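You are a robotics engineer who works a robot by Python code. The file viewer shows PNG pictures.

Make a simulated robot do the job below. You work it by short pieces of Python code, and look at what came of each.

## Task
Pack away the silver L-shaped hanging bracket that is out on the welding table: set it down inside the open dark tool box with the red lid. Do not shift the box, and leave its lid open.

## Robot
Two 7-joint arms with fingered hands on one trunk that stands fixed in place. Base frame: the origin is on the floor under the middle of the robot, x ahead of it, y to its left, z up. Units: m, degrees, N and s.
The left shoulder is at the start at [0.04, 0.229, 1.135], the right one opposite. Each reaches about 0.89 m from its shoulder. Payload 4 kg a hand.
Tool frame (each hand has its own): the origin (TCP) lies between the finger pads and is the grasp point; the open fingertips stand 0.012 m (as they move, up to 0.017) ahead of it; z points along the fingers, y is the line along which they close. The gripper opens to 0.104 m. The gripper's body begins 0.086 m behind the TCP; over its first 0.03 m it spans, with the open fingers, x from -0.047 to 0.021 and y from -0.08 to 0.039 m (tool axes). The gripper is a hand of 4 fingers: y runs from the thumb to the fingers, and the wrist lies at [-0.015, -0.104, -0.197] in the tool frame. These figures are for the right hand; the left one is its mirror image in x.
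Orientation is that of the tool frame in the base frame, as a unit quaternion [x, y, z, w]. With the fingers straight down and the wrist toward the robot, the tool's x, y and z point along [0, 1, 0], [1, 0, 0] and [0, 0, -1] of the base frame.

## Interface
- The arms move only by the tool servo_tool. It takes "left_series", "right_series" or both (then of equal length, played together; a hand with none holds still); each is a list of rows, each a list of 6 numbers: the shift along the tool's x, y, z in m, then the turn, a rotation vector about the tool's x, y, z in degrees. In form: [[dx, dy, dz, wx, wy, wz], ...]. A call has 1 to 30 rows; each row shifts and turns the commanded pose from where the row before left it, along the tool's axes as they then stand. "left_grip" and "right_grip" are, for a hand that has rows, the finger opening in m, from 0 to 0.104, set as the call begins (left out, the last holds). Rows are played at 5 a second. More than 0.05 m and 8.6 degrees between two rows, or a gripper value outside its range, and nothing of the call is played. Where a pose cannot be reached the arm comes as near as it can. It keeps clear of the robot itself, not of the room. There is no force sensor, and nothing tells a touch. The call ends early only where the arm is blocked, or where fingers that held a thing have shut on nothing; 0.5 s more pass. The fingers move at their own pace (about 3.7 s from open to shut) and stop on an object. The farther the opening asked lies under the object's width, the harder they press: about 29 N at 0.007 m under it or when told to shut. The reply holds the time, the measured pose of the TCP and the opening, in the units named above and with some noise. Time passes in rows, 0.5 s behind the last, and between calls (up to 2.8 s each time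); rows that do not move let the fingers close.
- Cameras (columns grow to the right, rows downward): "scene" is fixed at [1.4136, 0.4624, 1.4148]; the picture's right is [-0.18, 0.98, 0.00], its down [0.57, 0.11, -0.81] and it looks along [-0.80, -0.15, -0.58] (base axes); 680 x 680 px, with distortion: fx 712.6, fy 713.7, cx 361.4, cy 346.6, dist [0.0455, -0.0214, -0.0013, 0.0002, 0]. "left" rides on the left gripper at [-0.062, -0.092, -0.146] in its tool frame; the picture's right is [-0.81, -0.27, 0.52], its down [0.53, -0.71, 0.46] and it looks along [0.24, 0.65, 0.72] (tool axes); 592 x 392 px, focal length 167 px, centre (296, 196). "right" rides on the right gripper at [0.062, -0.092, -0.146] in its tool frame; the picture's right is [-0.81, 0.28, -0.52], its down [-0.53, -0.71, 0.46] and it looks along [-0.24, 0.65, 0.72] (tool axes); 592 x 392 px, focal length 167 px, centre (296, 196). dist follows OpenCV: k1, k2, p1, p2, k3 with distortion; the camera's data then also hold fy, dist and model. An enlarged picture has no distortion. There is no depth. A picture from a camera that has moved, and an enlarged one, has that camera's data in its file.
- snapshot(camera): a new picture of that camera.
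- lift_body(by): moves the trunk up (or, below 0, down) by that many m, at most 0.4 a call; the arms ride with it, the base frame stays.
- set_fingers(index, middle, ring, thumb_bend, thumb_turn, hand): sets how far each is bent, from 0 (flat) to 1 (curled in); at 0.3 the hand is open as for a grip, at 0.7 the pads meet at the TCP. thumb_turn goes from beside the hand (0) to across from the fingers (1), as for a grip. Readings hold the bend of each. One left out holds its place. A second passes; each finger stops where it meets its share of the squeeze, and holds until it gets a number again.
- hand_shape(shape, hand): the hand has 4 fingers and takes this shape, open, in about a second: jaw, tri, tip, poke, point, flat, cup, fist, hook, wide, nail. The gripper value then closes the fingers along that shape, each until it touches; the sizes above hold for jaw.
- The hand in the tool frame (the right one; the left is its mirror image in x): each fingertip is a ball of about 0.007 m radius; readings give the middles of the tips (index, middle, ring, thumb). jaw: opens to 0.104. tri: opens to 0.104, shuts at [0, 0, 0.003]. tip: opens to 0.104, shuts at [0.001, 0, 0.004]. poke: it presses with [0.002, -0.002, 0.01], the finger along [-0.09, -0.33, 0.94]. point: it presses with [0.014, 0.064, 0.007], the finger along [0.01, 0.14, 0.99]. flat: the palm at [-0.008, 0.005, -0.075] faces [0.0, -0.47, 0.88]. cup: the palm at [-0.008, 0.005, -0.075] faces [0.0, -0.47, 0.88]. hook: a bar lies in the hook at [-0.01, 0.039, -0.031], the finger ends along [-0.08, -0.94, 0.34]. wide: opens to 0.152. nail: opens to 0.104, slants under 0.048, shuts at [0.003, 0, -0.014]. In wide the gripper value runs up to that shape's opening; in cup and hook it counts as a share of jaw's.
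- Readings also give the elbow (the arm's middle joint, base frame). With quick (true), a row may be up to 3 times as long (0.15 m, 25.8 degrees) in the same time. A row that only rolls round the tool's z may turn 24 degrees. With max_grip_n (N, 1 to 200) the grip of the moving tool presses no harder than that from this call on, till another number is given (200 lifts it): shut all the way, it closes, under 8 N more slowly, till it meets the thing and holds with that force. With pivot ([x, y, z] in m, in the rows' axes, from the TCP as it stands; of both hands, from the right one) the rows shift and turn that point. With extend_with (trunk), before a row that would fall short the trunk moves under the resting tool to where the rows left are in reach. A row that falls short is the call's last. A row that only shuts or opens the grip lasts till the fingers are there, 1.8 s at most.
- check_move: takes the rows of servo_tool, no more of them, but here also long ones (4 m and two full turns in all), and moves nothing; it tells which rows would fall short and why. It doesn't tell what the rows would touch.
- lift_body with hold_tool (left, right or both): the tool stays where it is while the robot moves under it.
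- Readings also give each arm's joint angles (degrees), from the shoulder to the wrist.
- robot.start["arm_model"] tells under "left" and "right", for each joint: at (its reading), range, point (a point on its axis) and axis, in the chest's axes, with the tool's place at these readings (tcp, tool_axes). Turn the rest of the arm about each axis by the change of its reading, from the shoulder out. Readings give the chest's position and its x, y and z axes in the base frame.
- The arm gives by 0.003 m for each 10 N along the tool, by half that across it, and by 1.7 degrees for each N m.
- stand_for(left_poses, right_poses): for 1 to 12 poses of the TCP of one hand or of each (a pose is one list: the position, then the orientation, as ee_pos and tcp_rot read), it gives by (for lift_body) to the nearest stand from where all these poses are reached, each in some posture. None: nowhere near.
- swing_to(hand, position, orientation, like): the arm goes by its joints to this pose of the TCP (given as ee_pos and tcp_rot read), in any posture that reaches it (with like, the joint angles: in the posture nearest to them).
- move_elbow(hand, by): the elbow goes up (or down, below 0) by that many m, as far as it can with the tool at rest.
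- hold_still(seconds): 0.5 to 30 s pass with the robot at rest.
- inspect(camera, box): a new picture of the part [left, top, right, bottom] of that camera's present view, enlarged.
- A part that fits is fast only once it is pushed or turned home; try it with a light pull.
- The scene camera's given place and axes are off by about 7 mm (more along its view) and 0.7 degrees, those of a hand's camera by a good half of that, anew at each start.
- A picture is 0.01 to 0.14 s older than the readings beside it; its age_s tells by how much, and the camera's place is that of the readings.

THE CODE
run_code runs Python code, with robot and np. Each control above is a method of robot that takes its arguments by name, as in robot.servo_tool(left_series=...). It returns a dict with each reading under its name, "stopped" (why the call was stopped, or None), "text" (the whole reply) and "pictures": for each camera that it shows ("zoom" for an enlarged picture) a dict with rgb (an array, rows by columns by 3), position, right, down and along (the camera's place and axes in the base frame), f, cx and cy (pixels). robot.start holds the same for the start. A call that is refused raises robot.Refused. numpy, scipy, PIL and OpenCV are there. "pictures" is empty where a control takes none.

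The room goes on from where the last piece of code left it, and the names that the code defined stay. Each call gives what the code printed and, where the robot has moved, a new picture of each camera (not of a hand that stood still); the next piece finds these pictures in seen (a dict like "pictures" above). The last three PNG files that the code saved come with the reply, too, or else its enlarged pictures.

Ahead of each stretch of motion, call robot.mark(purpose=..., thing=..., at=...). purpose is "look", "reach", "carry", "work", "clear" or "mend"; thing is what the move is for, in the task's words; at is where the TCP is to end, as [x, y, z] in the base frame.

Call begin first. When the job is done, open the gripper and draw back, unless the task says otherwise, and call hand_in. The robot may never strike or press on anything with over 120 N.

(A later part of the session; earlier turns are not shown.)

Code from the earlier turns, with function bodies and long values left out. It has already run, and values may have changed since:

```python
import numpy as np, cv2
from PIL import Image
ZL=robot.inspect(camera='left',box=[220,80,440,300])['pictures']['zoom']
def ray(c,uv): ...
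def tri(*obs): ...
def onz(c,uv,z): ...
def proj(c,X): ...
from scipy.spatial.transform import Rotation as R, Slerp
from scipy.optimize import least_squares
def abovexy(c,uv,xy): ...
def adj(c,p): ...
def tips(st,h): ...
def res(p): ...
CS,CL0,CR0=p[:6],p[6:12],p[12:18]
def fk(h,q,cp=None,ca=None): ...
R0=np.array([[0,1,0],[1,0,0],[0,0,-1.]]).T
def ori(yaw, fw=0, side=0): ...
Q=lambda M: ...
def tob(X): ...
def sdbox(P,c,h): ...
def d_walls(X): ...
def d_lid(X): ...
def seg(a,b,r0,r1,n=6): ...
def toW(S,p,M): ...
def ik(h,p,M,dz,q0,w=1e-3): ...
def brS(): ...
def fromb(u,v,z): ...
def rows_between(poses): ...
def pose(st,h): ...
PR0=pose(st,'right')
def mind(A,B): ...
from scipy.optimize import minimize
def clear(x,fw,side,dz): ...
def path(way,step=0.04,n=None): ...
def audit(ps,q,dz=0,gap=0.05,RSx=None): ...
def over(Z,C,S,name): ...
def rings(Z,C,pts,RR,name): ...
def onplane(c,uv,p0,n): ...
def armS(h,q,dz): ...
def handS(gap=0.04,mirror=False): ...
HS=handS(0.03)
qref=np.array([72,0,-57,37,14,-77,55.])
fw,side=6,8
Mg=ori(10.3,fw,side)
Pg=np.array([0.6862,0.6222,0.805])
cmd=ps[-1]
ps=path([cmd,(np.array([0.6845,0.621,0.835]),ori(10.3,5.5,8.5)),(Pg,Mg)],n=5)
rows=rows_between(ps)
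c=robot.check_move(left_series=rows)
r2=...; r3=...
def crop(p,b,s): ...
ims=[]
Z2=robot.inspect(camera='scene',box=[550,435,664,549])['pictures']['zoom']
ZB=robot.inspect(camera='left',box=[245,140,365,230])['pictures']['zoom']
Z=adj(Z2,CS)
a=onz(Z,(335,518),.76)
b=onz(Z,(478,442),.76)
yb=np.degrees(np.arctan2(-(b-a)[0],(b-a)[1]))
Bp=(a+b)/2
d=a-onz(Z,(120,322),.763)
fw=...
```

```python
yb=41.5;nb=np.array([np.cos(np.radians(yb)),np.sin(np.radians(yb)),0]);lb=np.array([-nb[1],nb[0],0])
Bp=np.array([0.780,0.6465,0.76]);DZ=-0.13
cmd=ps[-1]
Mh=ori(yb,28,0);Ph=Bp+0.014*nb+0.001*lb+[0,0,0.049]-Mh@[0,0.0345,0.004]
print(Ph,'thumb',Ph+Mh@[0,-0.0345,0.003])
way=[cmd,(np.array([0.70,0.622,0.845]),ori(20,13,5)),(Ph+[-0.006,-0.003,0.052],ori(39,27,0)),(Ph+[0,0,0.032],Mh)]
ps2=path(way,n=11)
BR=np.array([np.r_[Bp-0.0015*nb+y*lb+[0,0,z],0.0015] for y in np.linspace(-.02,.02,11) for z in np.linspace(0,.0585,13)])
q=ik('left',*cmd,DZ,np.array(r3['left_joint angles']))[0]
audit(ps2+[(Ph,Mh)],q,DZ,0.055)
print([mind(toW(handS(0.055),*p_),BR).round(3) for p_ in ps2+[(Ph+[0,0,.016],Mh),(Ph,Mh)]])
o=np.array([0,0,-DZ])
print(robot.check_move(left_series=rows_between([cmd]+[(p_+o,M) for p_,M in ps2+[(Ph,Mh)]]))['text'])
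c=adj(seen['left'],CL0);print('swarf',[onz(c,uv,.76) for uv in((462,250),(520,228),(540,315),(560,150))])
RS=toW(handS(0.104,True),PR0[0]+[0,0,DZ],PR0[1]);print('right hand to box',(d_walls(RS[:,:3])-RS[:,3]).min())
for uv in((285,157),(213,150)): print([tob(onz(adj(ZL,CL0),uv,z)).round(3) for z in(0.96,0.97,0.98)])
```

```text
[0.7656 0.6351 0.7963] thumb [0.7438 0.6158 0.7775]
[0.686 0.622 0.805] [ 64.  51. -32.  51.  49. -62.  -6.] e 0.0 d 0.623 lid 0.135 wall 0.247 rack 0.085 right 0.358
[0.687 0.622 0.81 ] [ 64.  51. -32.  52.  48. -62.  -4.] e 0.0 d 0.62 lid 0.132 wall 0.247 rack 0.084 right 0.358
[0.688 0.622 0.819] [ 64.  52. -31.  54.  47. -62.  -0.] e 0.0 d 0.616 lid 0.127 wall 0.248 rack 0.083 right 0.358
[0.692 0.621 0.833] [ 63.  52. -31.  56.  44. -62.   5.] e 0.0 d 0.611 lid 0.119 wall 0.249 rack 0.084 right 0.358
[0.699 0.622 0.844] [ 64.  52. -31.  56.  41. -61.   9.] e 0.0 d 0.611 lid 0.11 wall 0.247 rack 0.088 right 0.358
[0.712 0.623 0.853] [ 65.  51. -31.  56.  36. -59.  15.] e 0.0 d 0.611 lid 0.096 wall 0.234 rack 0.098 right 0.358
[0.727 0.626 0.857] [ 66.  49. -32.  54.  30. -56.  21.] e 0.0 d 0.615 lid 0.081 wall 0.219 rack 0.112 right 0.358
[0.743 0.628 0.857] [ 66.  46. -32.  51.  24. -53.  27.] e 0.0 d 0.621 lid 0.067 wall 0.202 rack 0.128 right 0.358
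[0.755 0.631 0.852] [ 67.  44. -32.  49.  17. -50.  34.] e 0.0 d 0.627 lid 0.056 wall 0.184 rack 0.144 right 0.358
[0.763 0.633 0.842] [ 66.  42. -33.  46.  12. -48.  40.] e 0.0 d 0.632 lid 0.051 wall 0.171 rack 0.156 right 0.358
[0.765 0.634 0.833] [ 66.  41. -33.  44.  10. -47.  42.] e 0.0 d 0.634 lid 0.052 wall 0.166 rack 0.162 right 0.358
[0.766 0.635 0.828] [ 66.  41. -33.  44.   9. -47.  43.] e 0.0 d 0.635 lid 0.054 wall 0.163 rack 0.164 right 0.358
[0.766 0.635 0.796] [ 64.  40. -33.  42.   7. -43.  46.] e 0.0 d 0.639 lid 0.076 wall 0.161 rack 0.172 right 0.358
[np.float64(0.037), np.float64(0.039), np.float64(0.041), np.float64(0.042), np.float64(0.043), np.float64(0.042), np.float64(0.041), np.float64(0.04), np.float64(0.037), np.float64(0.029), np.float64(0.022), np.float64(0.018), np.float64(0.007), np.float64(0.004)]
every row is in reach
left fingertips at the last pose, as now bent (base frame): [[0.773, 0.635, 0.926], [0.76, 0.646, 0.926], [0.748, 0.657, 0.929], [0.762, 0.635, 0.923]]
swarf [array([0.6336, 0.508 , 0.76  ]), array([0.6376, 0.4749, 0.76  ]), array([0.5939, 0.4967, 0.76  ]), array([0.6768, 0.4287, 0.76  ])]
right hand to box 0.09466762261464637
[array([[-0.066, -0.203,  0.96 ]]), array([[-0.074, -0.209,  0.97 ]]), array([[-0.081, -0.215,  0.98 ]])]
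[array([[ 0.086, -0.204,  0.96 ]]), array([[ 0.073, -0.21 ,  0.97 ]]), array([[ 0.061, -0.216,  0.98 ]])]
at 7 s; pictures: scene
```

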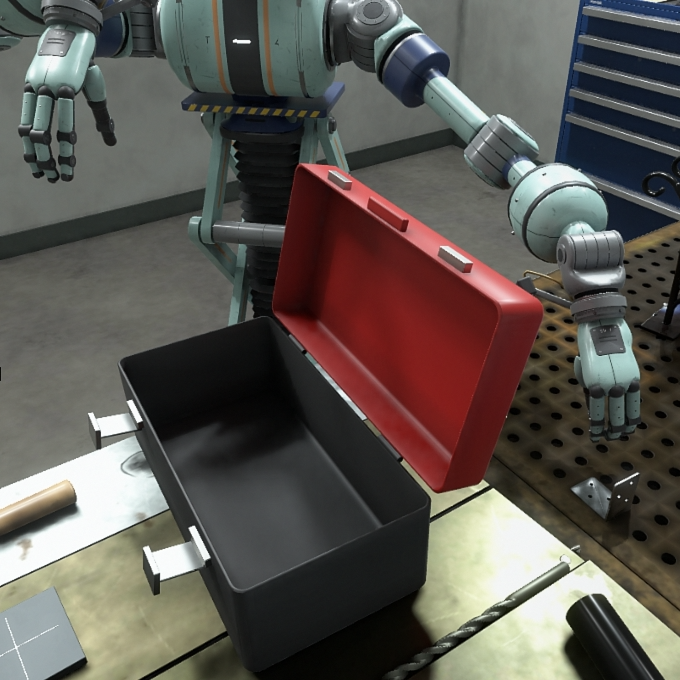

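```python
DZ=-0.11
robot.mark(purpose='mend',thing='silver L-shaped hanging bracket',at=Ph.tolist())
r4=robot.lift_body(by=DZ,hold_tool='left');print(r4['stopped'],r4['left_ee_pos'],r4['chest position'],r4['left_joint angles'])
way[0]=pose(r4,'left');ps2=path(way,n=9);rows=rows_between(ps2)
c=robot.check_move(left_series=rows);print(c['text'])
if c['text'].startswith('every row') and r4['stopped'] is None:
    r5=robot.servo_tool(left_series=rows,left_grip=0.055,max_grip_n=22);print(r5['text'])
    ZB=robot.inspect(camera='left',box=[240,150,420,270])['pictures']['zoom']
    ZC=robot.inspect(camera='scene',box=[530,380,680,530])['pictures']['zoom']
    Bw=toW(brS(),Bp,R.from_euler('z',yb,degrees=True).as_matrix());T=np.c_[np.array(tips(r5,'left')),np.full(4,.007)]
    over(ZB,CL0,np.vstack([Bw,T]),'a.png');over(ZC,CS,np.vstack([Bw,T]),'b.png')
    print((T[:,:3]-Bp)@np.array([nb,lb,[0,0,1]]).T)
```

```text
None [0.6836, 0.6227, 0.8075] [0.0149, 0.0002, 1.0268] [62.7, 51.0, -32.6, 49.5, 49.7, -59.6, -6.1]
every row is in reach
left fingertips at the last pose, as now bent (base frame): [[0.775, 0.636, 0.826], [0.762, 0.647, 0.825], [0.75, 0.657, 0.829], [0.764, 0.633, 0.822]]
t: 11.6
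left_ee_pos: [0.7663, 0.634, 0.8257]
left_tcp_rot: [0.4, 0.884, 0.222, 0.098]
left_finger_gap: 0.0532
left_shape: jaw
left_bend: [0.49, 0.49, 0.49, 0.5, 1.0]
left_fingertips: [[-0.0059, 0.0336, 0.0043], [0.0111, 0.0346, 0.0037], [0.0262, 0.0357, -0.0002], [0.0002, -0.0367, 0.0024]]
left_joint angles: [64.7, 39.9, -33.5, 41.5, 7.1, -43.9, 45.0]
left_elbow: [0.2984, 0.4388, 0.9297]
right_ee_pos: [0.6401, -0.0235, 0.9978]
right_tcp_rot: [0.707, 0.707, 0.0, 0.001]
right_finger_gap: 0.1036
right_shape: jaw
right_bend: [0.3, 0.3, 0.3, 0.3, 0.97]
right_fingertips: [[0.0056, 0.0575, 0.0026], [-0.0114, 0.0589, 0.0036], [-0.0283, 0.0591, 0.0003], [-0.0003, -0.0584, 0.0018]]
right_joint angles: [101.7, 16.7, -77.2, 80.0, -115.3, 90.1, -119.7]
right_elbow: [0.3695, -0.2964, 1.1036]
left joints allow a turn about the tool's z of: [20.0, -20.0]
trunk travel left (down, up): [-0.23, 0.276]
chest position: [0.015, 0.0003, 1.0268]
chest axes: [[0.9999, -0.0001, -0.0138], [0.0001, 1.0, -0.0001], [0.0138, 0.0001, 0.9999]]
[[ 0.0131 -0.0063  0.0777]
 [ 0.0137  0.0107  0.0788]
 [ 0.0129  0.0258  0.0828]
 [-0.0498  0.0001  0.0463]]
at 12 s; pictures: scene, right, left, a.png, b.png
```

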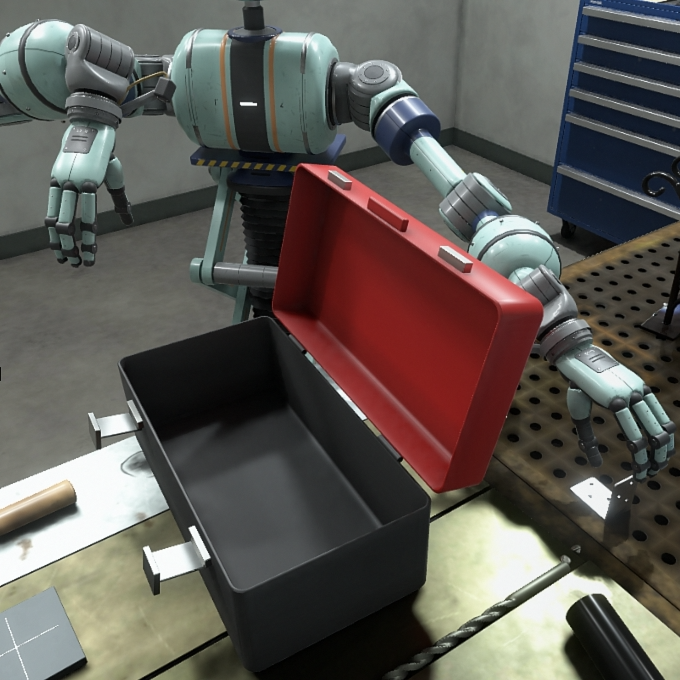

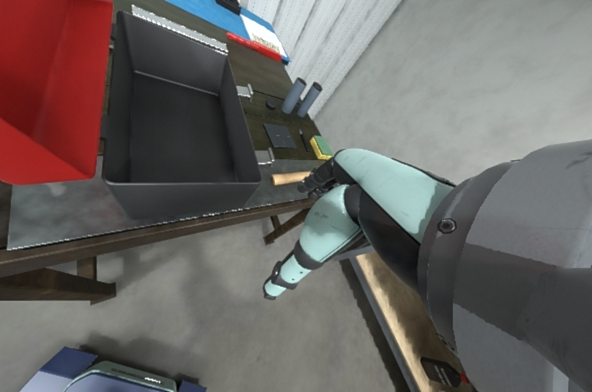

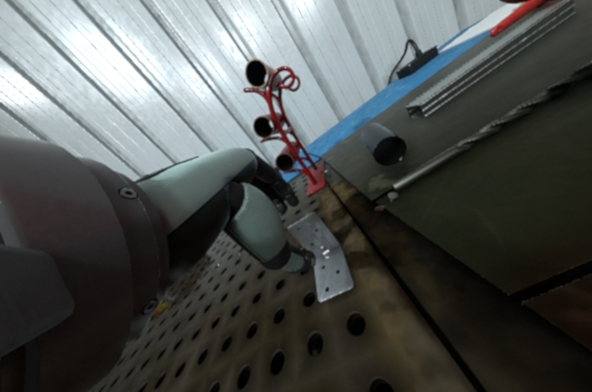

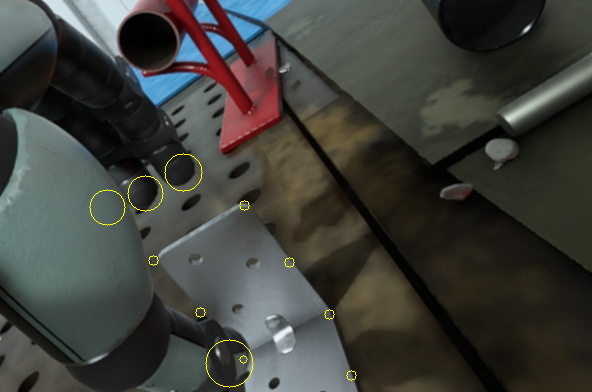

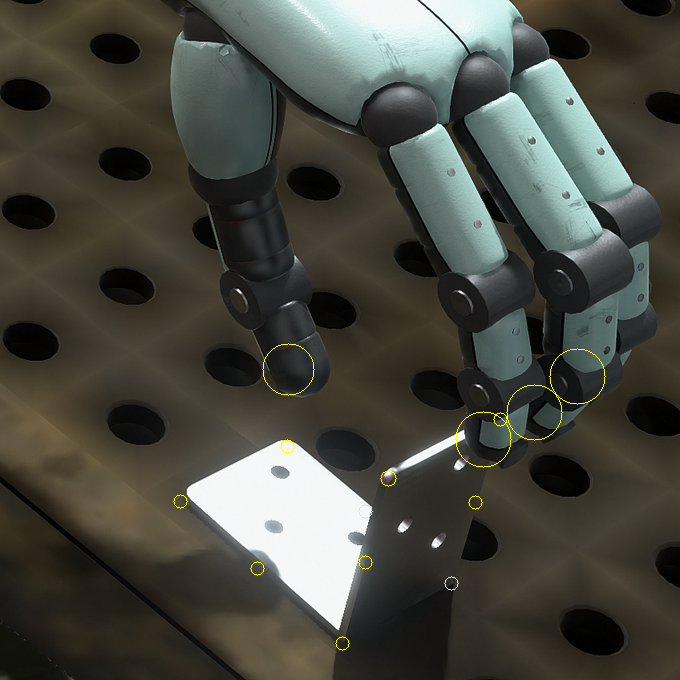

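```python
DZ=-0.1065
cmd=ps2[-1];Ph2=cmd[0]+[0,0,-0.029]+0.001*lb
psd=path([cmd,(Ph2,Mh)],n=3)
dd=np.array([np.cos(np.radians(39)),np.sin(np.radians(39)),0])
Mg=ori(yb,3,0);Pg=Bp-0.105*dd-0.008*nb+0.002*lb+[0,0,0.044]
ps3=path([(Ph2,Mh),(Ph2+(Pg-Ph2)*0.3,ori(yb,24,0)),(Pg,Mg)],n=12)
audit(ps3,r5['left_joint angles'],DZ,0.02)
c=robot.check_move(left_series=rows_between(psd)+rows_between(ps3));print(c['text'])
if c['text'].startswith('every row'):
    robot.mark(purpose='mend',thing='silver L-shaped hanging bracket',at=Pg.tolist())
    r6=robot.servo_tool(left_series=rows_between(psd));print(r6['stopped'],(np.array(tips(r6,'left'))-Bp)@np.array([nb,lb,[0,0,1]]).T)
    robot.inspect(camera='scene',box=[530,380,680,530])
    if r6['stopped'] is None:
        r7=robot.servo_tool(left_series=rows_between(ps3),left_grip=0.016,max_grip_n=10);print(r7['text'])
        ZB=robot.inspect(camera='left',box=[240,190,420,310])['pictures']['zoom']
        ZC=robot.inspect(camera='scene',box=[470,350,620,500])['pictures']['zoom']
```

```text
[0.765 0.636 0.799] [ 63.  39. -34.  40.   5. -41.  48.] e 0.0 d 0.641 lid 0.074 wall 0.162 rack 0.17 right 0.358
[0.762 0.634 0.799] [ 62.  40. -33.  41.   6. -42.  47.] e 0.0 d 0.639 lid 0.073 wall 0.163 rack 0.168 right 0.358
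[0.758 0.63  0.8  ] [ 61.  41. -33.  44.   7. -45.  47.] e 0.0 d 0.634 lid 0.071 wall 0.163 rack 0.166 right 0.358
[0.75  0.624 0.8  ] [ 59.  42. -33.  48.   9. -48.  47.] e 0.0 d 0.627 lid 0.068 wall 0.163 rack 0.162 right 0.358
[0.743 0.618 0.801] [ 58.  43. -32.  52.  10. -51.  47.] e 0.0 d 0.621 lid 0.066 wall 0.164 rack 0.158 right 0.358
[0.735 0.612 0.801] [ 58.  44. -32.  53.  14. -54.  44.] e 0.0 d 0.617 lid 0.06 wall 0.165 rack 0.155 right 0.358
[0.728 0.606 0.802] [ 58.  44. -32.  55.  16. -58.  43.] e 0.0 d 0.614 lid 0.056 wall 0.166 rack 0.153 right 0.358
[0.721 0.6   0.802] [ 59.  44. -31.  56.  19. -61.  41.] e 0.0 d 0.612 lid 0.052 wall 0.168 rack 0.15 right 0.358
[0.713 0.594 0.803] [ 59.  44. -31.  56.  21. -65.  40.] e 0.0 d 0.611 lid 0.049 wall 0.17 rack 0.149 right 0.358
[0.706 0.588 0.803] [ 60.  45. -31.  57.  23. -68.  38.] e 0.0 d 0.61 lid 0.047 wall 0.172 rack 0.147 right 0.358
[0.698 0.583 0.804] [ 60.  45. -30.  57.  25. -71.  37.] e 0.0 d 0.609 lid 0.046 wall 0.175 rack 0.146 right 0.358
[0.694 0.579 0.804] [ 61.  45. -30.  57.  26. -73.  36.] e 0.0 d 0.609 lid 0.045 wall 0.176 rack 0.145 right 0.358
[0.691 0.577 0.804] [ 61.  45. -30.  57.  27. -74.  36.] e 0.0 d 0.609 lid 0.045 wall 0.177 rack 0.145 right 0.358
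every row is in reach
left fingertips at the last pose, as now bent (base frame): [[0.72, 0.595, 0.8], [0.71, 0.608, 0.8], [0.699, 0.62, 0.804], [0.664, 0.553, 0.797]]
None [[ 0.0134 -0.0052  0.0467]
 [ 0.0141  0.0118  0.0477]
 [ 0.0132  0.0269  0.0517]
 [-0.0495  0.0011  0.0153]]
t: 15.3
left_ee_pos: [0.6894, 0.5772, 0.8029]
left_tcp_rot: [0.411, 0.911, 0.029, 0.011]
left_finger_gap: 0.0146
left_shape: jaw
left_bend: [0.64, 0.64, 0.64, 0.65, 1.0]
left_fingertips: [[-0.0056, 0.0148, 0.003], [0.0111, 0.0151, 0.0037], [0.0269, 0.0147, -0.0001], [-0.0004, -0.0166, 0.0029]]
left_joint angles: [60.4, 43.9, -28.3, 56.8, 25.4, -74.0, 35.4]
left_elbow: [0.2765, 0.4571, 0.9263]
right_ee_pos: [0.6405, -0.024, 0.9988]
right_tcp_rot: [0.707, 0.707, 0.0, 0.001]
right_finger_gap: 0.1036
right_shape: jaw
right_bend: [0.3, 0.3, 0.3, 0.3, 0.97]
right_fingertips: [[0.0056, 0.0575, 0.0026], [-0.0114, 0.0589, 0.0036], [-0.0283, 0.0591, 0.0003], [-0.0003, -0.0584, 0.0018]]
right_joint angles: [101.7, 16.7, -77.2, 80.0, -115.3, 90.1, -119.7]
right_elbow: [0.3695, -0.2964, 1.1036]
left joints allow a turn about the tool's z of: [50.0, -40.0]
trunk travel left (down, up): [-0.23, 0.276]
chest position: [0.0149, 0.0003, 1.0268]
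chest axes: [[0.9999, -0.0001, -0.0137], [0.0001, 1.0, -0.0001], [0.0137, 0.0001, 0.9999]]
at 15 s; pictures: scene, left, 076_zoom.png, 078_zoom.png, 079_zoom.png
```

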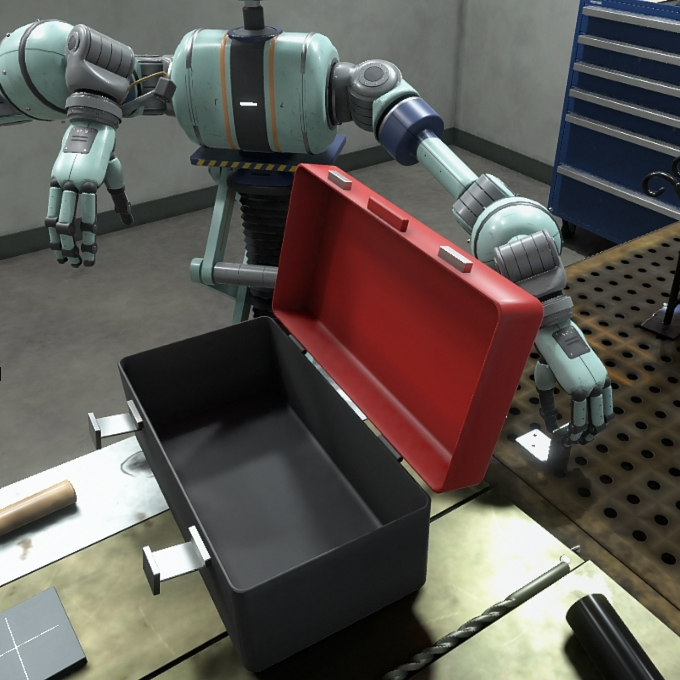

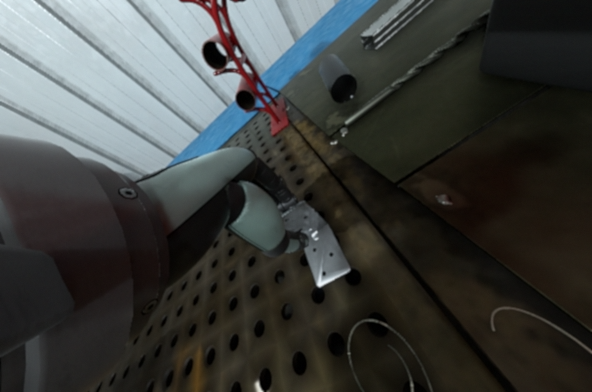

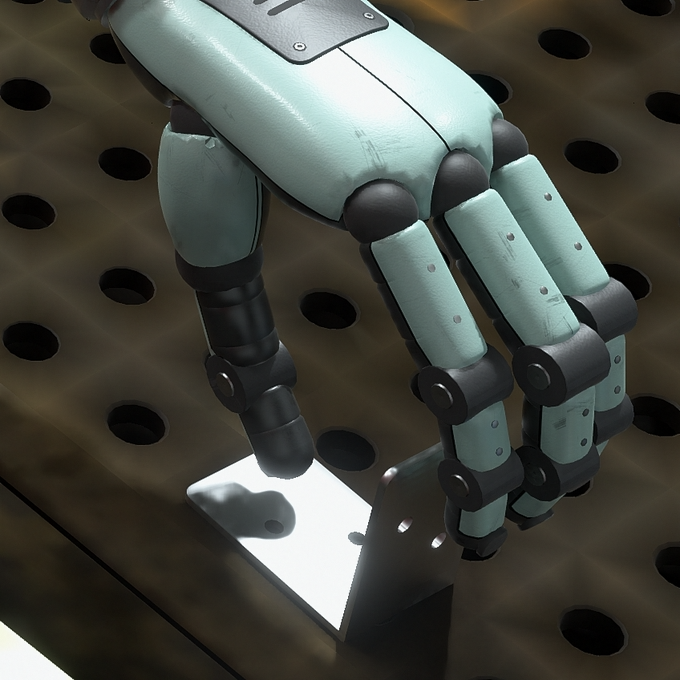

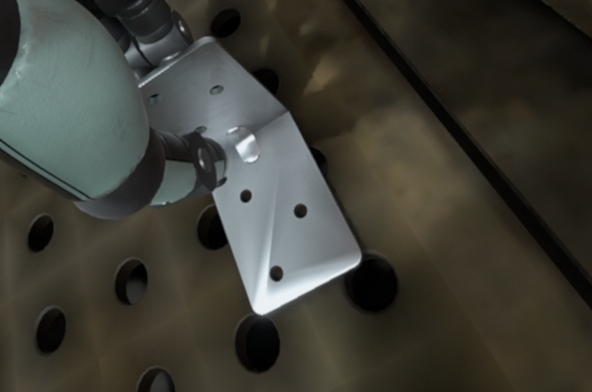

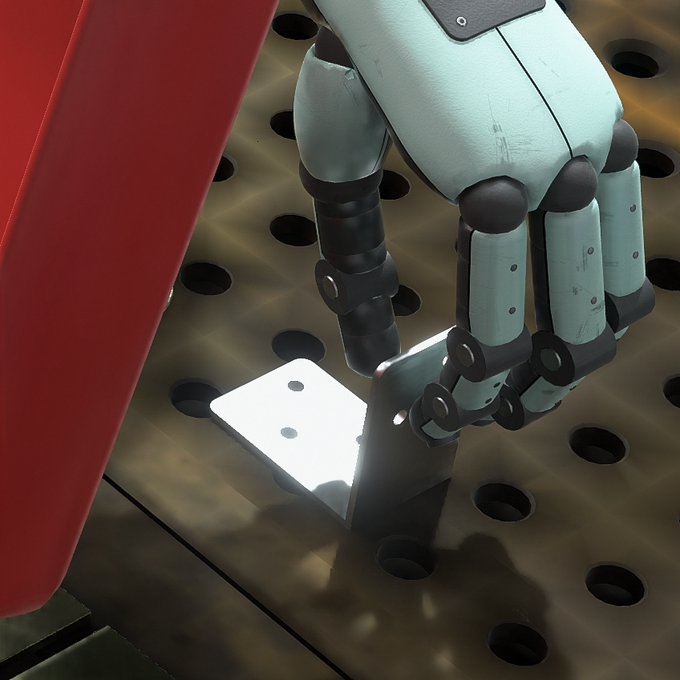

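```python
def fitB(obs,x0,free=False):
    def f(x):
        Rm=R.from_euler('zyx',[x[2],x[4],x[5]] if free else [x[2],0,0],degrees=True).as_matrix();o=np.array([x[0],x[1],x[3] if free else .76])
        return np.concatenate([proj(c,o+Rm@np.array(X))-uv for c,X,uv in obs])
    s=least_squares(f,x0);return s.x,s.fun.round(1)
cs,cl=adj(ZC,CS),adj(ZB,CL0)
x,e=fitB([(cs,(0,-.02,0),(351,527)),(cs,(-.06,-.02,.003),(206,404)),(cs,(-.06,.02,.003),(303,355)),(cs,(0,-.02,.06),(384,368)),
 (cl,(-.003,-.02,.003),(287,112)),(cl,(-.06,-.02,.003),(365,261)),(cl,(-.06,.02,.003),(256,318))],[.696,.58,41])
print(x,e);Bp=np.array([x[0],x[1],.76]);P7,M7=pose(r7,'left');print(M7.T@(Bp+[0,0,.04]-P7))
```

```text
[ 0.7001  0.5817 44.2086] [ 0.8  6.4 -1.7  1.9 -0.4  0.5 -0.8  5.4 -1.   3.8 -1.4  2.  -1.3  4.6]
[-0.0037  0.0109  0.0036]
at 15 s; pictures: none, as the robot has not moved
```

```python
cmd=ps3[-1];Mg=ori(43,3,0);Pg=cmd[0]+cmd[1]@[-0.001,0.007,0]
robot.mark(purpose='reach',thing='silver L-shaped hanging bracket',at=Pg.tolist())
r8=robot.servo_tool(left_series=rows_between([cmd,(Pg,Mg)])+[[0]*6]*6,left_grip=0.0,max_grip_n=5);print(r8['text'])
cmd=(Pg,Mg)
ZB=robot.inspect(camera='left',box=[240,190,420,310])['pictures']['zoom']
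ZC=robot.inspect(camera='scene',box=[470,350,620,500])['pictures']['zoom']
```

```text
t: 16.7
left_ee_pos: [0.6976, 0.5806, 0.8021]
left_tcp_rot: [0.398, 0.917, 0.025, 0.01]
left_finger_gap: 0.0002
left_shape: jaw
left_bend: [0.69, 0.7, 0.71, 0.7, 1.0]
left_fingertips: [[-0.0063, 0.0083, 0.004], [0.0113, 0.0076, 0.0044], [0.027, 0.001, 0.0005], [0.0002, -0.0063, 0.003]]
left_joint angles: [62.6, 42.5, -28.8, 52.9, 24.1, -73.3, 35.7]
left_elbow: [0.2881, 0.4501, 0.9293]
right_ee_pos: [0.6406, -0.0241, 0.9988]
right_tcp_rot: [0.707, 0.707, 0.0, 0.001]
right_finger_gap: 0.1036
right_shape: jaw
right_bend: [0.3, 0.3, 0.3, 0.3, 0.97]
right_fingertips: [[0.0056, 0.0575, 0.0026], [-0.0114, 0.0589, 0.0036], [-0.0283, 0.0591, 0.0003], [-0.0003, -0.0584, 0.0018]]
right_joint angles: [101.7, 16.7, -77.2, 80.0, -115.3, 90.1, -119.7]
right_elbow: [0.3695, -0.2964, 1.1036]
left joints allow a turn about the tool's z of: [50.0, -30.0]
trunk travel left (down, up): [-0.23, 0.276]
chest position: [0.015, 0.0002, 1.0268]
chest axes: [[0.9999, -0.0001, -0.0138], [0.0001, 1.0, 0.0], [0.0138, 0.0, 0.9999]]
at 17 s; pictures: scene, left, 082_zoom.png, 083_zoom.png
```

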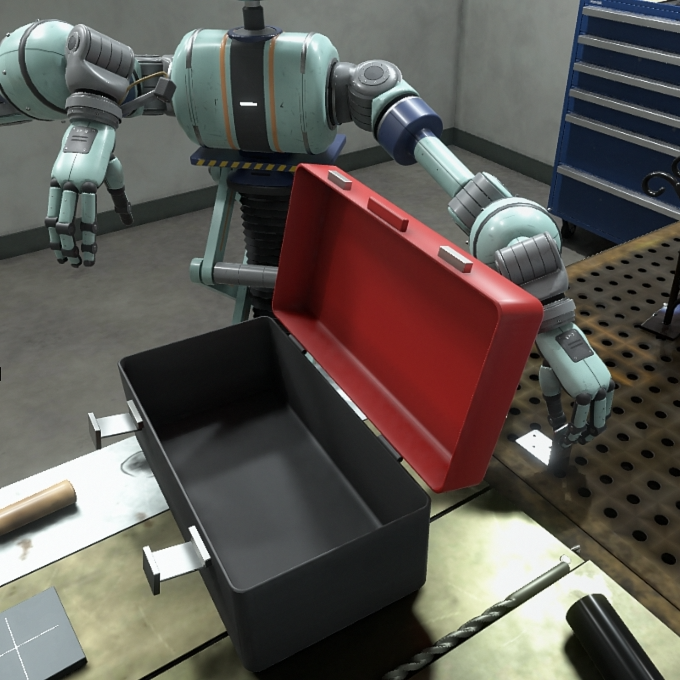

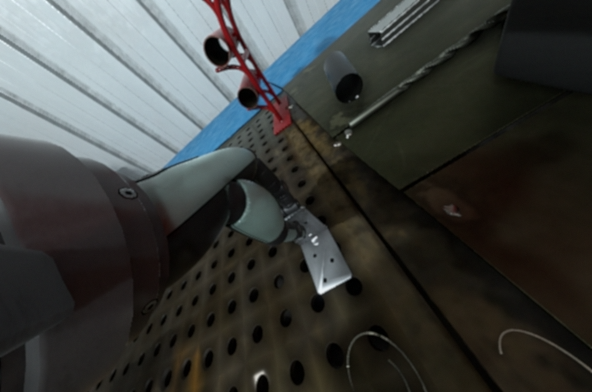

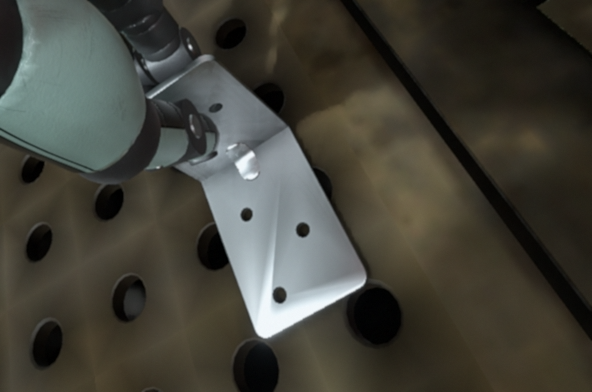

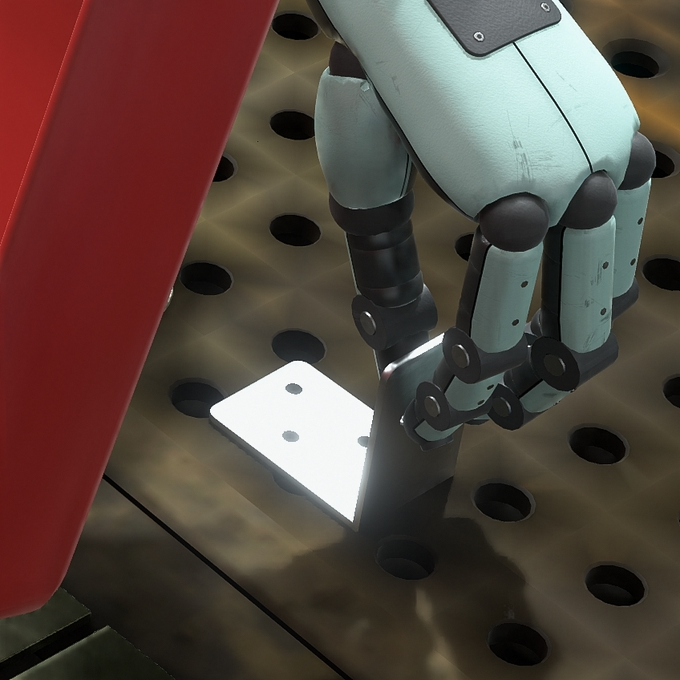

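```python
def clear(x,fw,side,dz):
    yaw,u,v=x[0]*10,x[1]/100,x[2]/100
    M=ori(yaw,fw,side);P=fromb(u,v,0.807);W=P+M@[0.015,-0.104,-0.197];d=np.linalg.norm(W-[0.056,0.23,1.133+dz])
    q,e=ik('left',P,M,dz,qref);A,pts=armS('left',q,dz);S=toW(HS,P,M)
    B=toW(brS()+[0.002,-0.003,0,0],P-[0,0,.04],R.from_euler('z',yaw,degrees=True).as_matrix())
    return d,(d_lid(A[:,:3])-A[:,3]).min(),(d_walls(S[:,:3])-S[:,3]).min(),d_walls(B[:,:3]).min()
for dz in (0,-0.04,-0.07,-0.1065):
  for fw,side in((3,0),(5,3),(7,4)):
    def f(x):
        c=clear(x,fw,side,dz);return -min(c[1]-0.005,c[2],c[3])+5*max(0,c[0]-0.649)
    s=minimize(f,[4,-11,2],method='Nelder-Mead',options=dict(maxfev=150,initial_simplex=[[4,-11.5,2],[5,-11.5,2],[4,-12.5,2],[4,-11.5,3.5]]))
    print(dz,fw,side,s.x.round(2),np.round(clear(s.x,fw,side,dz),3))
```

```text
0 3 0 [  4.37 -12.21   2.51] [0.649 0.021 0.017 0.016]
0 5 3 [  4.88 -11.95   0.46] [0.649 0.022 0.017 0.017]
0 7 4 [  4.4  -11.41   1.09] [0.649 0.023 0.018 0.023]
-0.04 3 0 [  4.37 -12.13   3.32] [0.649 0.021 0.017 0.016]
-0.04 5 3 [  4.89 -11.86   1.28] [0.649 0.023 0.018 0.018]
-0.04 7 4 [  4.79 -11.44   1.09] [0.649 0.024 0.018 0.022]
-0.07 3 0 [  4.07 -12.17   4.37] [0.649 0.022 0.017 0.017]
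-0.07 5 3 [  4.03 -11.72   3.5 ] [0.649 0.023 0.018 0.021]
-0.07 7 4 [  4.72 -11.37   1.63] [0.648 0.023 0.018 0.023]
-0.1065 3 0 [  5.1  -12.01   2.55] [0.649 0.021 0.02  0.016]
-0.1065 5 3 [  4.73 -11.78   2.38] [0.649 0.023 0.018 0.019]
-0.1065 7 4 [  4.81 -11.44   1.79] [0.648 0.024 0.018 0.022]
at 17 s; pictures: none, as the robot has not moved
```

```python
Mp=ori(46,6,3);Pp=fromb(-0.117,0.018,0.807);print(Pp)
Plift=Pg+[-0.005,0,0.05]
wayc=[(Plift,Mg),(np.array([0.655,0.545,1.0]),ori(38,5,0)),(np.array([0.625,0.43,1.145]),ori(35,8,0)),(np.array([0.645,0.28,1.185]),ori(35,10,0)),(np.array([0.705,0.175,1.115]),ori(40,9,2)),(Pp+[-0.008,-0.004,0.17],Mp)]
pc=path(wayc,n=28)
for dz in(-0.1065,0):
    print(dz);q=ik('left',Plift,Mg,dz,np.array(r8['left_joint angles']))[0]
    audit(pc+[(Pp+[0,0,h],Mp) for h in(.12,.08,.04,0)],q,dz,0.01)
    o=np.array([0,0,-0.1065-dz])
    print(robot.check_move(left_series=rows_between([cmd]+[(p_+o,M) for p_,M in pc[1:]+[(Pp,Mp)]]))['text'])
```

```text
.  27. -87.  32.] e 0.0 d 0.595 lid 0.063 wall 0.235 rack 0.138 right 0.358
[0.67  0.564 0.941] [ 71.  47. -28.  65.  27. -90.  31.] e 0.0 d 0.589 lid 0.061 wall 0.246 rack 0.134 right 0.358
[0.663 0.556 0.97 ] [ 73.  47. -28.  67.  28. -93.  31.] e 0.0 d 0.583 lid 0.068 wall 0.252 rack 0.132 right 0.358
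[0.656 0.546 0.998] [ 76.  47. -28.  69.  28. -96.  30.] e 0.0 d 0.578 lid 0.08 wall 0.258 rack 0.131 right 0.348
[0.649 0.534 1.025] [  79.   46.  -28.   71.   28. -100.   30.] e 0.0 d 0.573 lid 0.094 wall 0.265 rack 0.133 right 0.334
[0.642 0.519 1.051] [  82.   45.  -28.   72.   28. -103.   30.] e 0.0 d 0.569 lid 0.109 wall 0.273 rack 0.136 right 0.32
[0.637 0.502 1.076] [  84.   44.  -29.   73.   28. -106.   30.] e 0.0 d 0.566 lid 0.102 wall 0.281 rack 0.143 right 0.306
[0.632 0.483 1.1  ] [  87.   42.  -30.   74.   27. -109.   30.] e 0.0 d 0.563 lid 0.094 wall 0.287 rack 0.152 right 0.291
[0.628 0.461 1.121] [  90.   40.  -31.   75.   27. -112.   31.] e 0.0 d 0.561 lid 0.085 wall 0.293 rack 0.164 right 0.276
[0.625 0.437 1.14 ] [  93.   38.  -32.   75.   26. -114.   32.] e 0.0 d 0.56 lid 0.079 wall 0.298 rack 0.178 right 0.26
[0.624 0.41  1.157] [  98.   38.  -39.   75.   31. -115.   37.] e 0.0 d 0.561 lid 0.077 wall 0.301 rack 0.186 right 0.243
[0.625 0.382 1.17 ] [ 102.   37.  -46.   75.   36. -115.   42.] e 0.0 d 0.562 lid 0.075 wall 0.301 rack 0.199 right 0.226
[0.628 0.352 1.18 ] [ 106.   35.  -51.   74.   39. -115.   46.] e 0.0 d 0.565 lid 0.07 wall 0.3 rack 0.217 right 0.208
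[0.633 0.322 1.186] [ 108.   32.  -55.   72.   41. -115.   49.] e 0.0 d 0.569 lid 0.066 wall 0.296 rack 0.236 right 0.191
[0.641 0.292 1.186] [ 109.   29.  -56.   71.   40. -115.   51.] e 0.0 d 0.573 lid 0.06 wall 0.289 rack 0.256 right 0.172
[0.651 0.264 1.182] [ 109.   25.  -57.   68.   39. -115.   53.] e 0.0 d 0.581 lid 0.058 wall 0.278 rack 0.278 right 0.153
[0.664 0.237 1.171] [ 108.   21.  -59.   65.   38. -114.   55.] e 0.0 d 0.59 lid 0.054 wall 0.266 rack 0.301 right 0.13
[0.677 0.213 1.157] [ 108.   17.  -60.   61.   36. -113.   57.] e 0.0 d 0.6 lid 0.057 wall 0.251 rack 0.323 right 0.11
[0.691 0.192 1.138] [ 107.   13.  -61.   57.   35. -112.   59.] e 0.0 d 0.61 lid 0.068 wall 0.234 rack 0.342 right 0.084
[0.705 0.175 1.116] [ 105.   10.  -63.   53.   34. -110.   61.] e 0.0 d 0.618 lid 0.081 wall 0.215 rack 0.359 right 0.057
[0.716 0.163 1.091] [ 104.    7.  -64.   49.   33. -108.   63.] e 0.0 d 0.625 lid 0.07 wall 0.191 rack 0.372 right 0.034
[0.727 0.153 1.064] [ 102.    5.  -64.   46.   32. -106.   64.] e 0.0 d 0.631 lid 0.059 wall 0.165 rack 0.382 right 0.016
[0.736 0.147 1.036] [ 100.    3.  -65.   43.   32. -104.   66.] e 0.0 d 0.636 lid 0.049 wall 0.14 rack 0.391 right 0.003
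[0.745 0.142 1.007] [  98.    2.  -66.   40.   31. -102.   68.] e 0.0 d 0.641 lid 0.042 wall 0.114 rack 0.4 right -0.003
[0.75  0.139 0.987] [  97.    0.  -66.   37.   30. -100.   68.] e 0.0 d 0.645 lid 0.041 wall 0.098 rack 0.407 right -0.004
[0.753 0.138 0.977] [ 96.  -1. -66.  35.  30. -99.  69.] e 0.0 d 0.647 lid 0.042 wall 0.09 rack 0.411 right -0.003
[0.761 0.142 0.927] [ 92.   1. -67.  37.  29. -96.  71.] e 0.0 d 0.645 lid 0.029 wall 0.065 rack 0.402 right 0.018
[0.761 0.142 0.887] [ 88.   2. -68.  40.  28. -95.  74.] e 0.0 d 0.641 lid 0.02 wall 0.046 rack 0.393 right 0.009
[0.761 0.142 0.847] [ 84.   2. -69.  41.  27. -93.  77.] e 0.0 d 0.639 lid 0.015 wall 0.028 rack 0.389 right 0.013
[0.761 0.142 0.807] [ 81.   2. -70.  40.  26. -90.  79.] e 0.0 d 0.64 lid 0.011 wall 0.017 rack 0.39 right 0.023
every row is in reach
left fingertips at the last pose, as now bent (base frame): [[0.771, 0.144, 0.8], [0.758, 0.155, 0.801], [0.743, 0.161, 0.804], [0.757, 0.138, 0.8]]
0
[0.692 0.581 0.854] [ 57.  42. -29.  53.  24. -68.  38.] e 0.0 d 0.618 lid 0.043 wall 0.198 rack 0.145 right 0.358
[0.69  0.579 0.864] [ 56.  43. -28.  55.  24. -70.  38.] e 0.0 d 0.613 lid 0.048 wall 0.203 rack 0.144 right 0.358
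[0.685 0.576 0.884] [ 56.  45. -28.  59.  25. -73.  38.] e 0.0 d 0.604 lid 0.059 wall 0.216 rack 0.142 right 0.358
[0.677 0.57  0.913] [ 57.  47. -27.  64.  27. -77.  38.] e 0.0 d 0.591 lid 0.063 wall 0.235 rack 0.137 right 0.358
[0.67  0.564 0.941] [ 57.  48. -27.  69.  28. -80.  37.] e 0.0 d 0.579 lid 0.061 wall 0.246 rack 0.132 right 0.358
[0.663 0.556 0.97 ] [ 59.  49. -26.  72.  29. -84.  37.] e 0.0 d 0.569 lid 0.068 wall 0.252 rack 0.128 right 0.358
[0.656 0.546 0.998] [ 60.  50. -26.  76.  30. -88.  37.] e 0.0 d 0.558 lid 0.08 wall 0.258 rack 0.127 right 0.358
[0.649 0.534 1.025] [ 62.  50. -26.  79.  30. -92.  37.] e 0.0 d 0.548 lid 0.094 wall 0.265 rack 0.127 right 0.345
[0.642 0.519 1.051] [ 64.  50. -26.  82.  30. -96.  37.] e 0.0 d 0.539 lid 0.109 wall 0.273 rack 0.128 right 0.324
[0.637 0.502 1.076] [ 67.  49. -26.  84.  30. -99.  38.] e 0.0 d 0.531 lid 0.102 wall 0.281 rack 0.132 right 0.303
[0.632 0.483 1.1  ] [  70.   48.  -27.   86.   30. -103.   38.] e 0.0 d 0.523 lid 0.094 wall 0.287 rack 0.138 right 0.28
[0.628 0.461 1.121] [  72.   46.  -28.   88.   30. -107.   39.] e 0.0 d 0.517 lid 0.085 wall 0.293 rack 0.146 right 0.257
[0.625 0.437 1.14 ] [  75.   44.  -29.   89.   29. -110.   40.] e 0.0 d 0.512 lid 0.079 wall 0.298 rack 0.157 right 0.233
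[0.624 0.41  1.157] [  78.   41.  -30.   90.   28. -113.   41.] e 0.0 d 0.509 lid 0.077 wall 0.301 rack 0.172 right 0.207
[0.625 0.382 1.17 ] [  82.   40.  -35.   90.   30. -115.   45.] e 0.0 d 0.509 lid 0.075 wall 0.301 rack 0.186 right 0.181
[0.628 0.352 1.18 ] [  87.   40.  -43.   90.   34. -115.   51.] e 0.0 d 0.51 lid 0.07 wall 0.3 rack 0.2 right 0.155
[0.633 0.322 1.186] [  91.   38.  -49.   89.   37. -115.   56.] e 0.0 d 0.513 lid 0.066 wall 0.296 rack 0.218 right 0.128
[0.641 0.292 1.186] [  93.   35.  -52.   88.   37. -115.   59.] e 0.0 d 0.518 lid 0.06 wall 0.289 rack 0.237 right 0.103
[0.651 0.264 1.182] [  94.   31.  -55.   85.   36. -115.   61.] e 0.0 d 0.527 lid 0.058 wall 0.278 rack 0.258 right 0.08
[0.664 0.237 1.171] [  94.   27.  -57.   82.   35. -115.   63.] e 0.0 d 0.54 lid 0.054 wall 0.266 rack 0.281 right 0.063
[0.677 0.213 1.157] [  94.   23.  -58.   77.   33. -114.   65.] e 0.0 d 0.553 lid 0.057 wall 0.251 rack 0.302 right 0.056
[0.691 0.192 1.138] [  93.   19.  -60.   73.   31. -112.   67.] e 0.0 d 0.567 lid 0.068 wall 0.234 rack 0.321 right 0.033
[0.705 0.175 1.116] [  92.   15.  -61.   69.   30. -111.   69.] e 0.0 d 0.58 lid 0.081 wall 0.215 rack 0.337 right 0.018
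[0.716 0.163 1.091] [  91.   13.  -62.   64.   28. -108.   70.] e 0.0 d 0.592 lid 0.072 wall 0.191 rack 0.351 right 0.015
[0.727 0.153 1.064] [  89.   10.  -63.   60.   27. -106.   72.] e 0.0 d 0.602 lid 0.059 wall 0.165 rack 0.362 right 0.015
[0.736 0.147 1.036] [  87.    8.  -64.   56.   26. -104.   73.] e 0.0 d 0.612 lid 0.048 wall 0.14 rack 0.372 right 0.005
[0.745 0.142 1.007] [  86.    6.  -65.   51.   26. -101.   75.] e 0.0 d 0.623 lid 0.04 wall 0.114 rack 0.383 right -0.005
[0.75  0.139 0.987] [ 85.   4. -66.  47.  25. -98.  75.] e 0.0 d 0.63 lid 0.037 wall 0.098 rack 0.392 right -0.002
[0.753 0.138 0.977] [ 85.   3. -66.  45.  25. -97.  76.] e 0.0 d 0.634 lid 0.037 wall 0.09 rack 0.397 right 0.002
[0.761 0.142 0.927] [ 81.   2. -67.  41.  24. -92.  77.] e 0.0 d 0.64 lid 0.028 wall 0.065 rack 0.398 right 0.021
[0.761 0.142 0.887] [ 78.   2. -68.  39.  22. -88.  79.] e 0.0 d 0.642 lid 0.025 wall 0.046 rack 0.398 right 0.028
[0.761 0.142 0.847] [ 75.   0. -69.  35.  21. -84.  81.] e 0.0 d 0.647 lid 0.024 wall 0.028 rack 0.404 right 0.05
[0.761 0.142 0.807] [ 73.  -3. -70.  28.  20. -78.  82.] e 0.0 d 0.655 lid 0.027 wall 0.017 rack 0.419 right 0.08
left hand would fall short: row 29 (row 29: the arm is stretched; short by 0.021 m and 0.0 degrees; the last pose is in reach with the trunk moved by -0.05 m; with extend_with the robot looks for a place from which the rows are in reach)
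left fingertips at the last pose, as now bent (base frame): [[0.772, 0.144, 0.694], [0.759, 0.155, 0.694], [0.743, 0.162, 0.697], [0.758, 0.138, 0.693]]
at 17 s; pictures: scene
```

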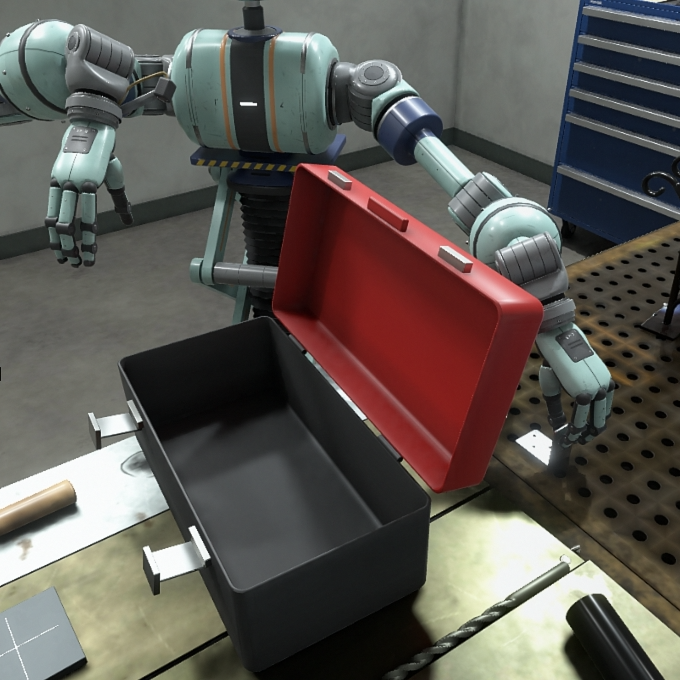

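```python
Mp=ori(46,6,3);Pp=fromb(-0.117,0.025,0.807)
robot.mark(purpose='carry',thing='silver L-shaped hanging bracket',at=Pp.tolist())
pl=path([cmd,(Plift,Mg)],n=6)
r9=robot.servo_tool(left_series=rows_between(pl));print(r9['text']);cmd=pl[-1]
ZB=robot.inspect(camera='left',box=[240,190,420,310])['pictures']['zoom']
ZC=robot.inspect(camera='scene',box=[480,330,630,480])['pictures']['zoom']
```

```text
t: 18.4
left_ee_pos: [0.6934, 0.5802, 0.8527]
left_tcp_rot: [0.398, 0.917, 0.025, 0.01]
left_finger_gap: 0.0002
left_shape: jaw
left_bend: [0.69, 0.7, 0.71, 0.7, 1.0]
left_fingertips: [[-0.0063, 0.0083, 0.004], [0.0113, 0.0076, 0.0044], [0.027, 0.001, 0.0005], [-0.0002, -0.006, 0.0038]]
left_joint angles: [67.4, 44.1, -30.6, 55.2, 26.0, -78.7, 34.8]
left_elbow: [0.288, 0.4567, 0.9508]
right_ee_pos: [0.6406, -0.024, 0.9987]
right_tcp_rot: [0.707, 0.707, 0.0, 0.001]
right_finger_gap: 0.1036
right_shape: jaw
right_bend: [0.3, 0.3, 0.3, 0.3, 0.97]
right_fingertips: [[0.0056, 0.0575, 0.0026], [-0.0114, 0.0589, 0.0036], [-0.0283, 0.0591, 0.0003], [-0.0003, -0.0584, 0.0018]]
right_joint angles: [101.9, 16.6, -77.1, 79.8, -115.2, 90.2, -119.8]
right_elbow: [0.3695, -0.2964, 1.1036]
left joints allow a turn about the tool's z of: [50.0, -40.0]
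trunk travel left (down, up): [-0.23, 0.276]
chest position: [0.0145, -0.0, 1.0243]
chest axes: [[0.9999, -0.0001, -0.0139], [0.0001, 1.0, -0.0001], [0.0139, 0.0001, 0.9999]]
at 18 s; pictures: scene, left, 089_zoom.png, 090_zoom.png
```

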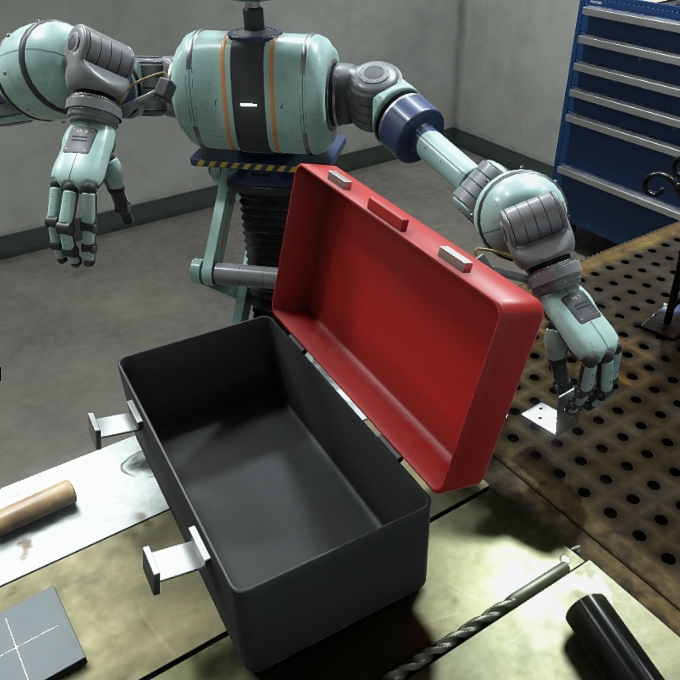

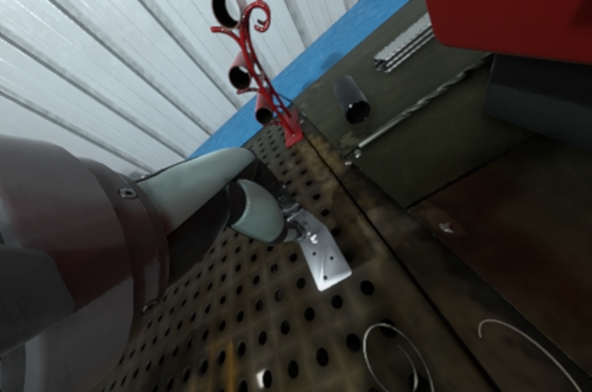

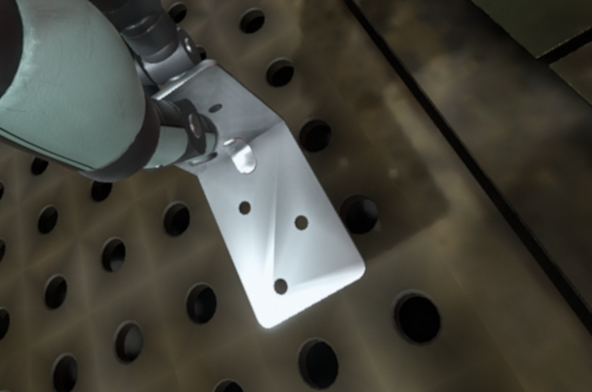

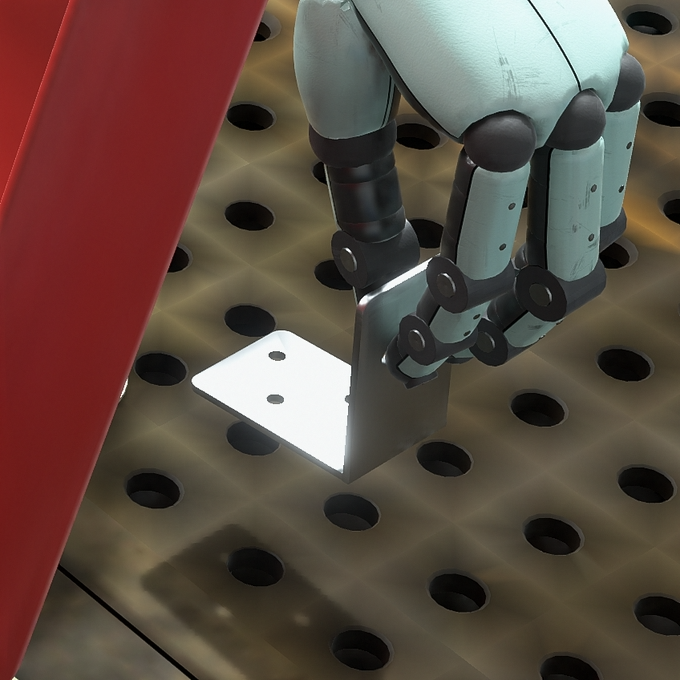

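```python
DZ=-0.108
Pab=Pp+[-0.008,-0.003,0.165]
wayc=[cmd,(np.array([0.66,0.55,0.99]),ori(38,8,0)),(np.array([0.635,0.435,1.145]),ori(35,15,0)),(np.array([0.652,0.28,1.19]),ori(35,17,0)),(np.array([0.712,0.17,1.115]),ori(40,14,2)),(Pab,ori(45,8,3))]
pc=path(wayc,n=28)
PR=pose(r9,'right');PR1=(PR[0]+[-0.05,-0.12,0.0],PR[1])
pr=path([PR,PR1],n=16);rr=rows_between(pr)+[[0]*6]*12
qr,e=ik('right',*PR1,DZ,np.array(r9['right_joint angles']))
RSx=np.vstack([armS('right',qr,DZ)[0],toW(handS(0.104,True),*PR1)])
audit(pc[::2],r9['left_joint angles'],DZ,0.01,RSx)
BT=toW(toW(brS()+[0.002,-0.003,-0.04,0],np.zeros(3),R.from_euler('y',-3,degrees=True).as_matrix()),np.zeros(3),R0.T)
cl_=[min(d_lid(toW(BT,*p_)[:,:3]).min(),d_walls(toW(BT,*p_)[:,:3]).min()) for p_ in pc];print(np.round(cl_,3))
c=robot.check_move(left_series=rows_between(pc),right_series=rr);print(c['text'])
if c['text'].startswith('every row') and min(cl_)>0.025:
    robot.mark(purpose='carry',thing='silver L-shaped hanging bracket',at=Pp.tolist())
    r10=robot.servo_tool(left_series=rows_between(pc),right_series=rr);print(r10['text']);cmd=pc[-1]
    ZB=robot.inspect(camera='left',box=[240,190,420,310])['pictures']['zoom']
    ZC=robot.inspect(camera='scene',box=[60,60,380,380])['pictures']['zoom']
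```

```text
[0.692 0.581 0.854] [ 67.  44. -30.  56.  26. -79.  35.] e 0.0 d 0.612 lid 0.043 wall 0.198 rack 0.145 right 0.358
[0.685 0.576 0.884] [ 68.  46. -30.  60.  27. -82.  34.] e 0.0 d 0.601 lid 0.059 wall 0.215 rack 0.14 right 0.358
[0.671 0.564 0.943] [ 71.  48. -29.  67.  28. -88.  33.] e 0.0 d 0.583 lid 0.062 wall 0.246 rack 0.129 right 0.358
[0.658 0.546 1.   ] [ 75.  49. -29.  72.  29. -94.  32.] e 0.0 d 0.569 lid 0.077 wall 0.258 rack 0.125 right 0.358
[0.647 0.519 1.055] [  80.   47.  -30.   76.   28. -100.   32.] e 0.0 d 0.557 lid 0.104 wall 0.273 rack 0.13 right 0.358
[0.639 0.481 1.104] [  86.   44.  -31.   79.   27. -105.   33.] e 0.0 d 0.549 lid 0.088 wall 0.287 rack 0.144 right 0.358
[0.635 0.434 1.146] [  91.   40.  -34.   80.   25. -110.   34.] e 0.0 d 0.544 lid 0.077 wall 0.298 rack 0.169 right 0.358
[0.635 0.377 1.176] [  96.   33.  -36.   79.   22. -115.   37.] e 0.0 d 0.548 lid 0.075 wall 0.302 rack 0.208 right 0.322
[0.643 0.317 1.191] [ 103.   30.  -47.   77.   28. -115.   46.] e 0.0 d 0.555 lid 0.067 wall 0.296 rack 0.239 right 0.276
[0.66  0.258 1.185] [ 104.   23.  -51.   72.   27. -115.   51.] e 0.0 d 0.57 lid 0.064 wall 0.279 rack 0.282 right 0.231
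[0.686 0.207 1.158] [ 104.   15.  -54.   64.   25. -114.   55.] e 0.0 d 0.593 lid 0.067 wall 0.251 rack 0.328 right 0.195
[0.712 0.17  1.114] [ 102.    8.  -57.   55.   22. -110.   59.] e 0.0 d 0.613 lid 0.075 wall 0.213 rack 0.365 right 0.154
[0.733 0.148 1.061] [  99.    3.  -58.   48.   21. -106.   62.] e 0.0 d 0.628 lid 0.057 wall 0.162 rack 0.388 right 0.129
[0.75  0.137 1.002] [  95.   -0.  -59.   41.   21. -102.   65.] e 0.0 d 0.64 lid 0.046 wall 0.11 rack 0.405 right 0.122
[0.758 0.133 0.972] [ 93.  -2. -59.  36.  20. -99.  67.] e 0.0 d 0.646 lid 0.047 wall 0.087 rack 0.416 right 0.122
[0.145 0.139 0.128 0.117 0.108 0.105 0.101 0.095 0.092 0.091 0.079 0.062
 0.048 0.035 0.034 0.024 0.022 0.025 0.025 0.035 0.057 0.077 0.092 0.102
 0.109 0.088 0.061 0.044 0.036]
every row is in reach
left fingertips at the last pose, as now bent (base frame): [[0.767, 0.135, 0.965], [0.754, 0.146, 0.966], [0.738, 0.152, 0.969], [0.753, 0.129, 0.963]]
right fingertips at the last pose, as now bent (base frame): [[0.647, -0.138, 0.996], [0.648, -0.155, 0.995], [0.647, -0.172, 0.999], [0.53, -0.144, 0.997]]
at 18 s; pictures: scene
```

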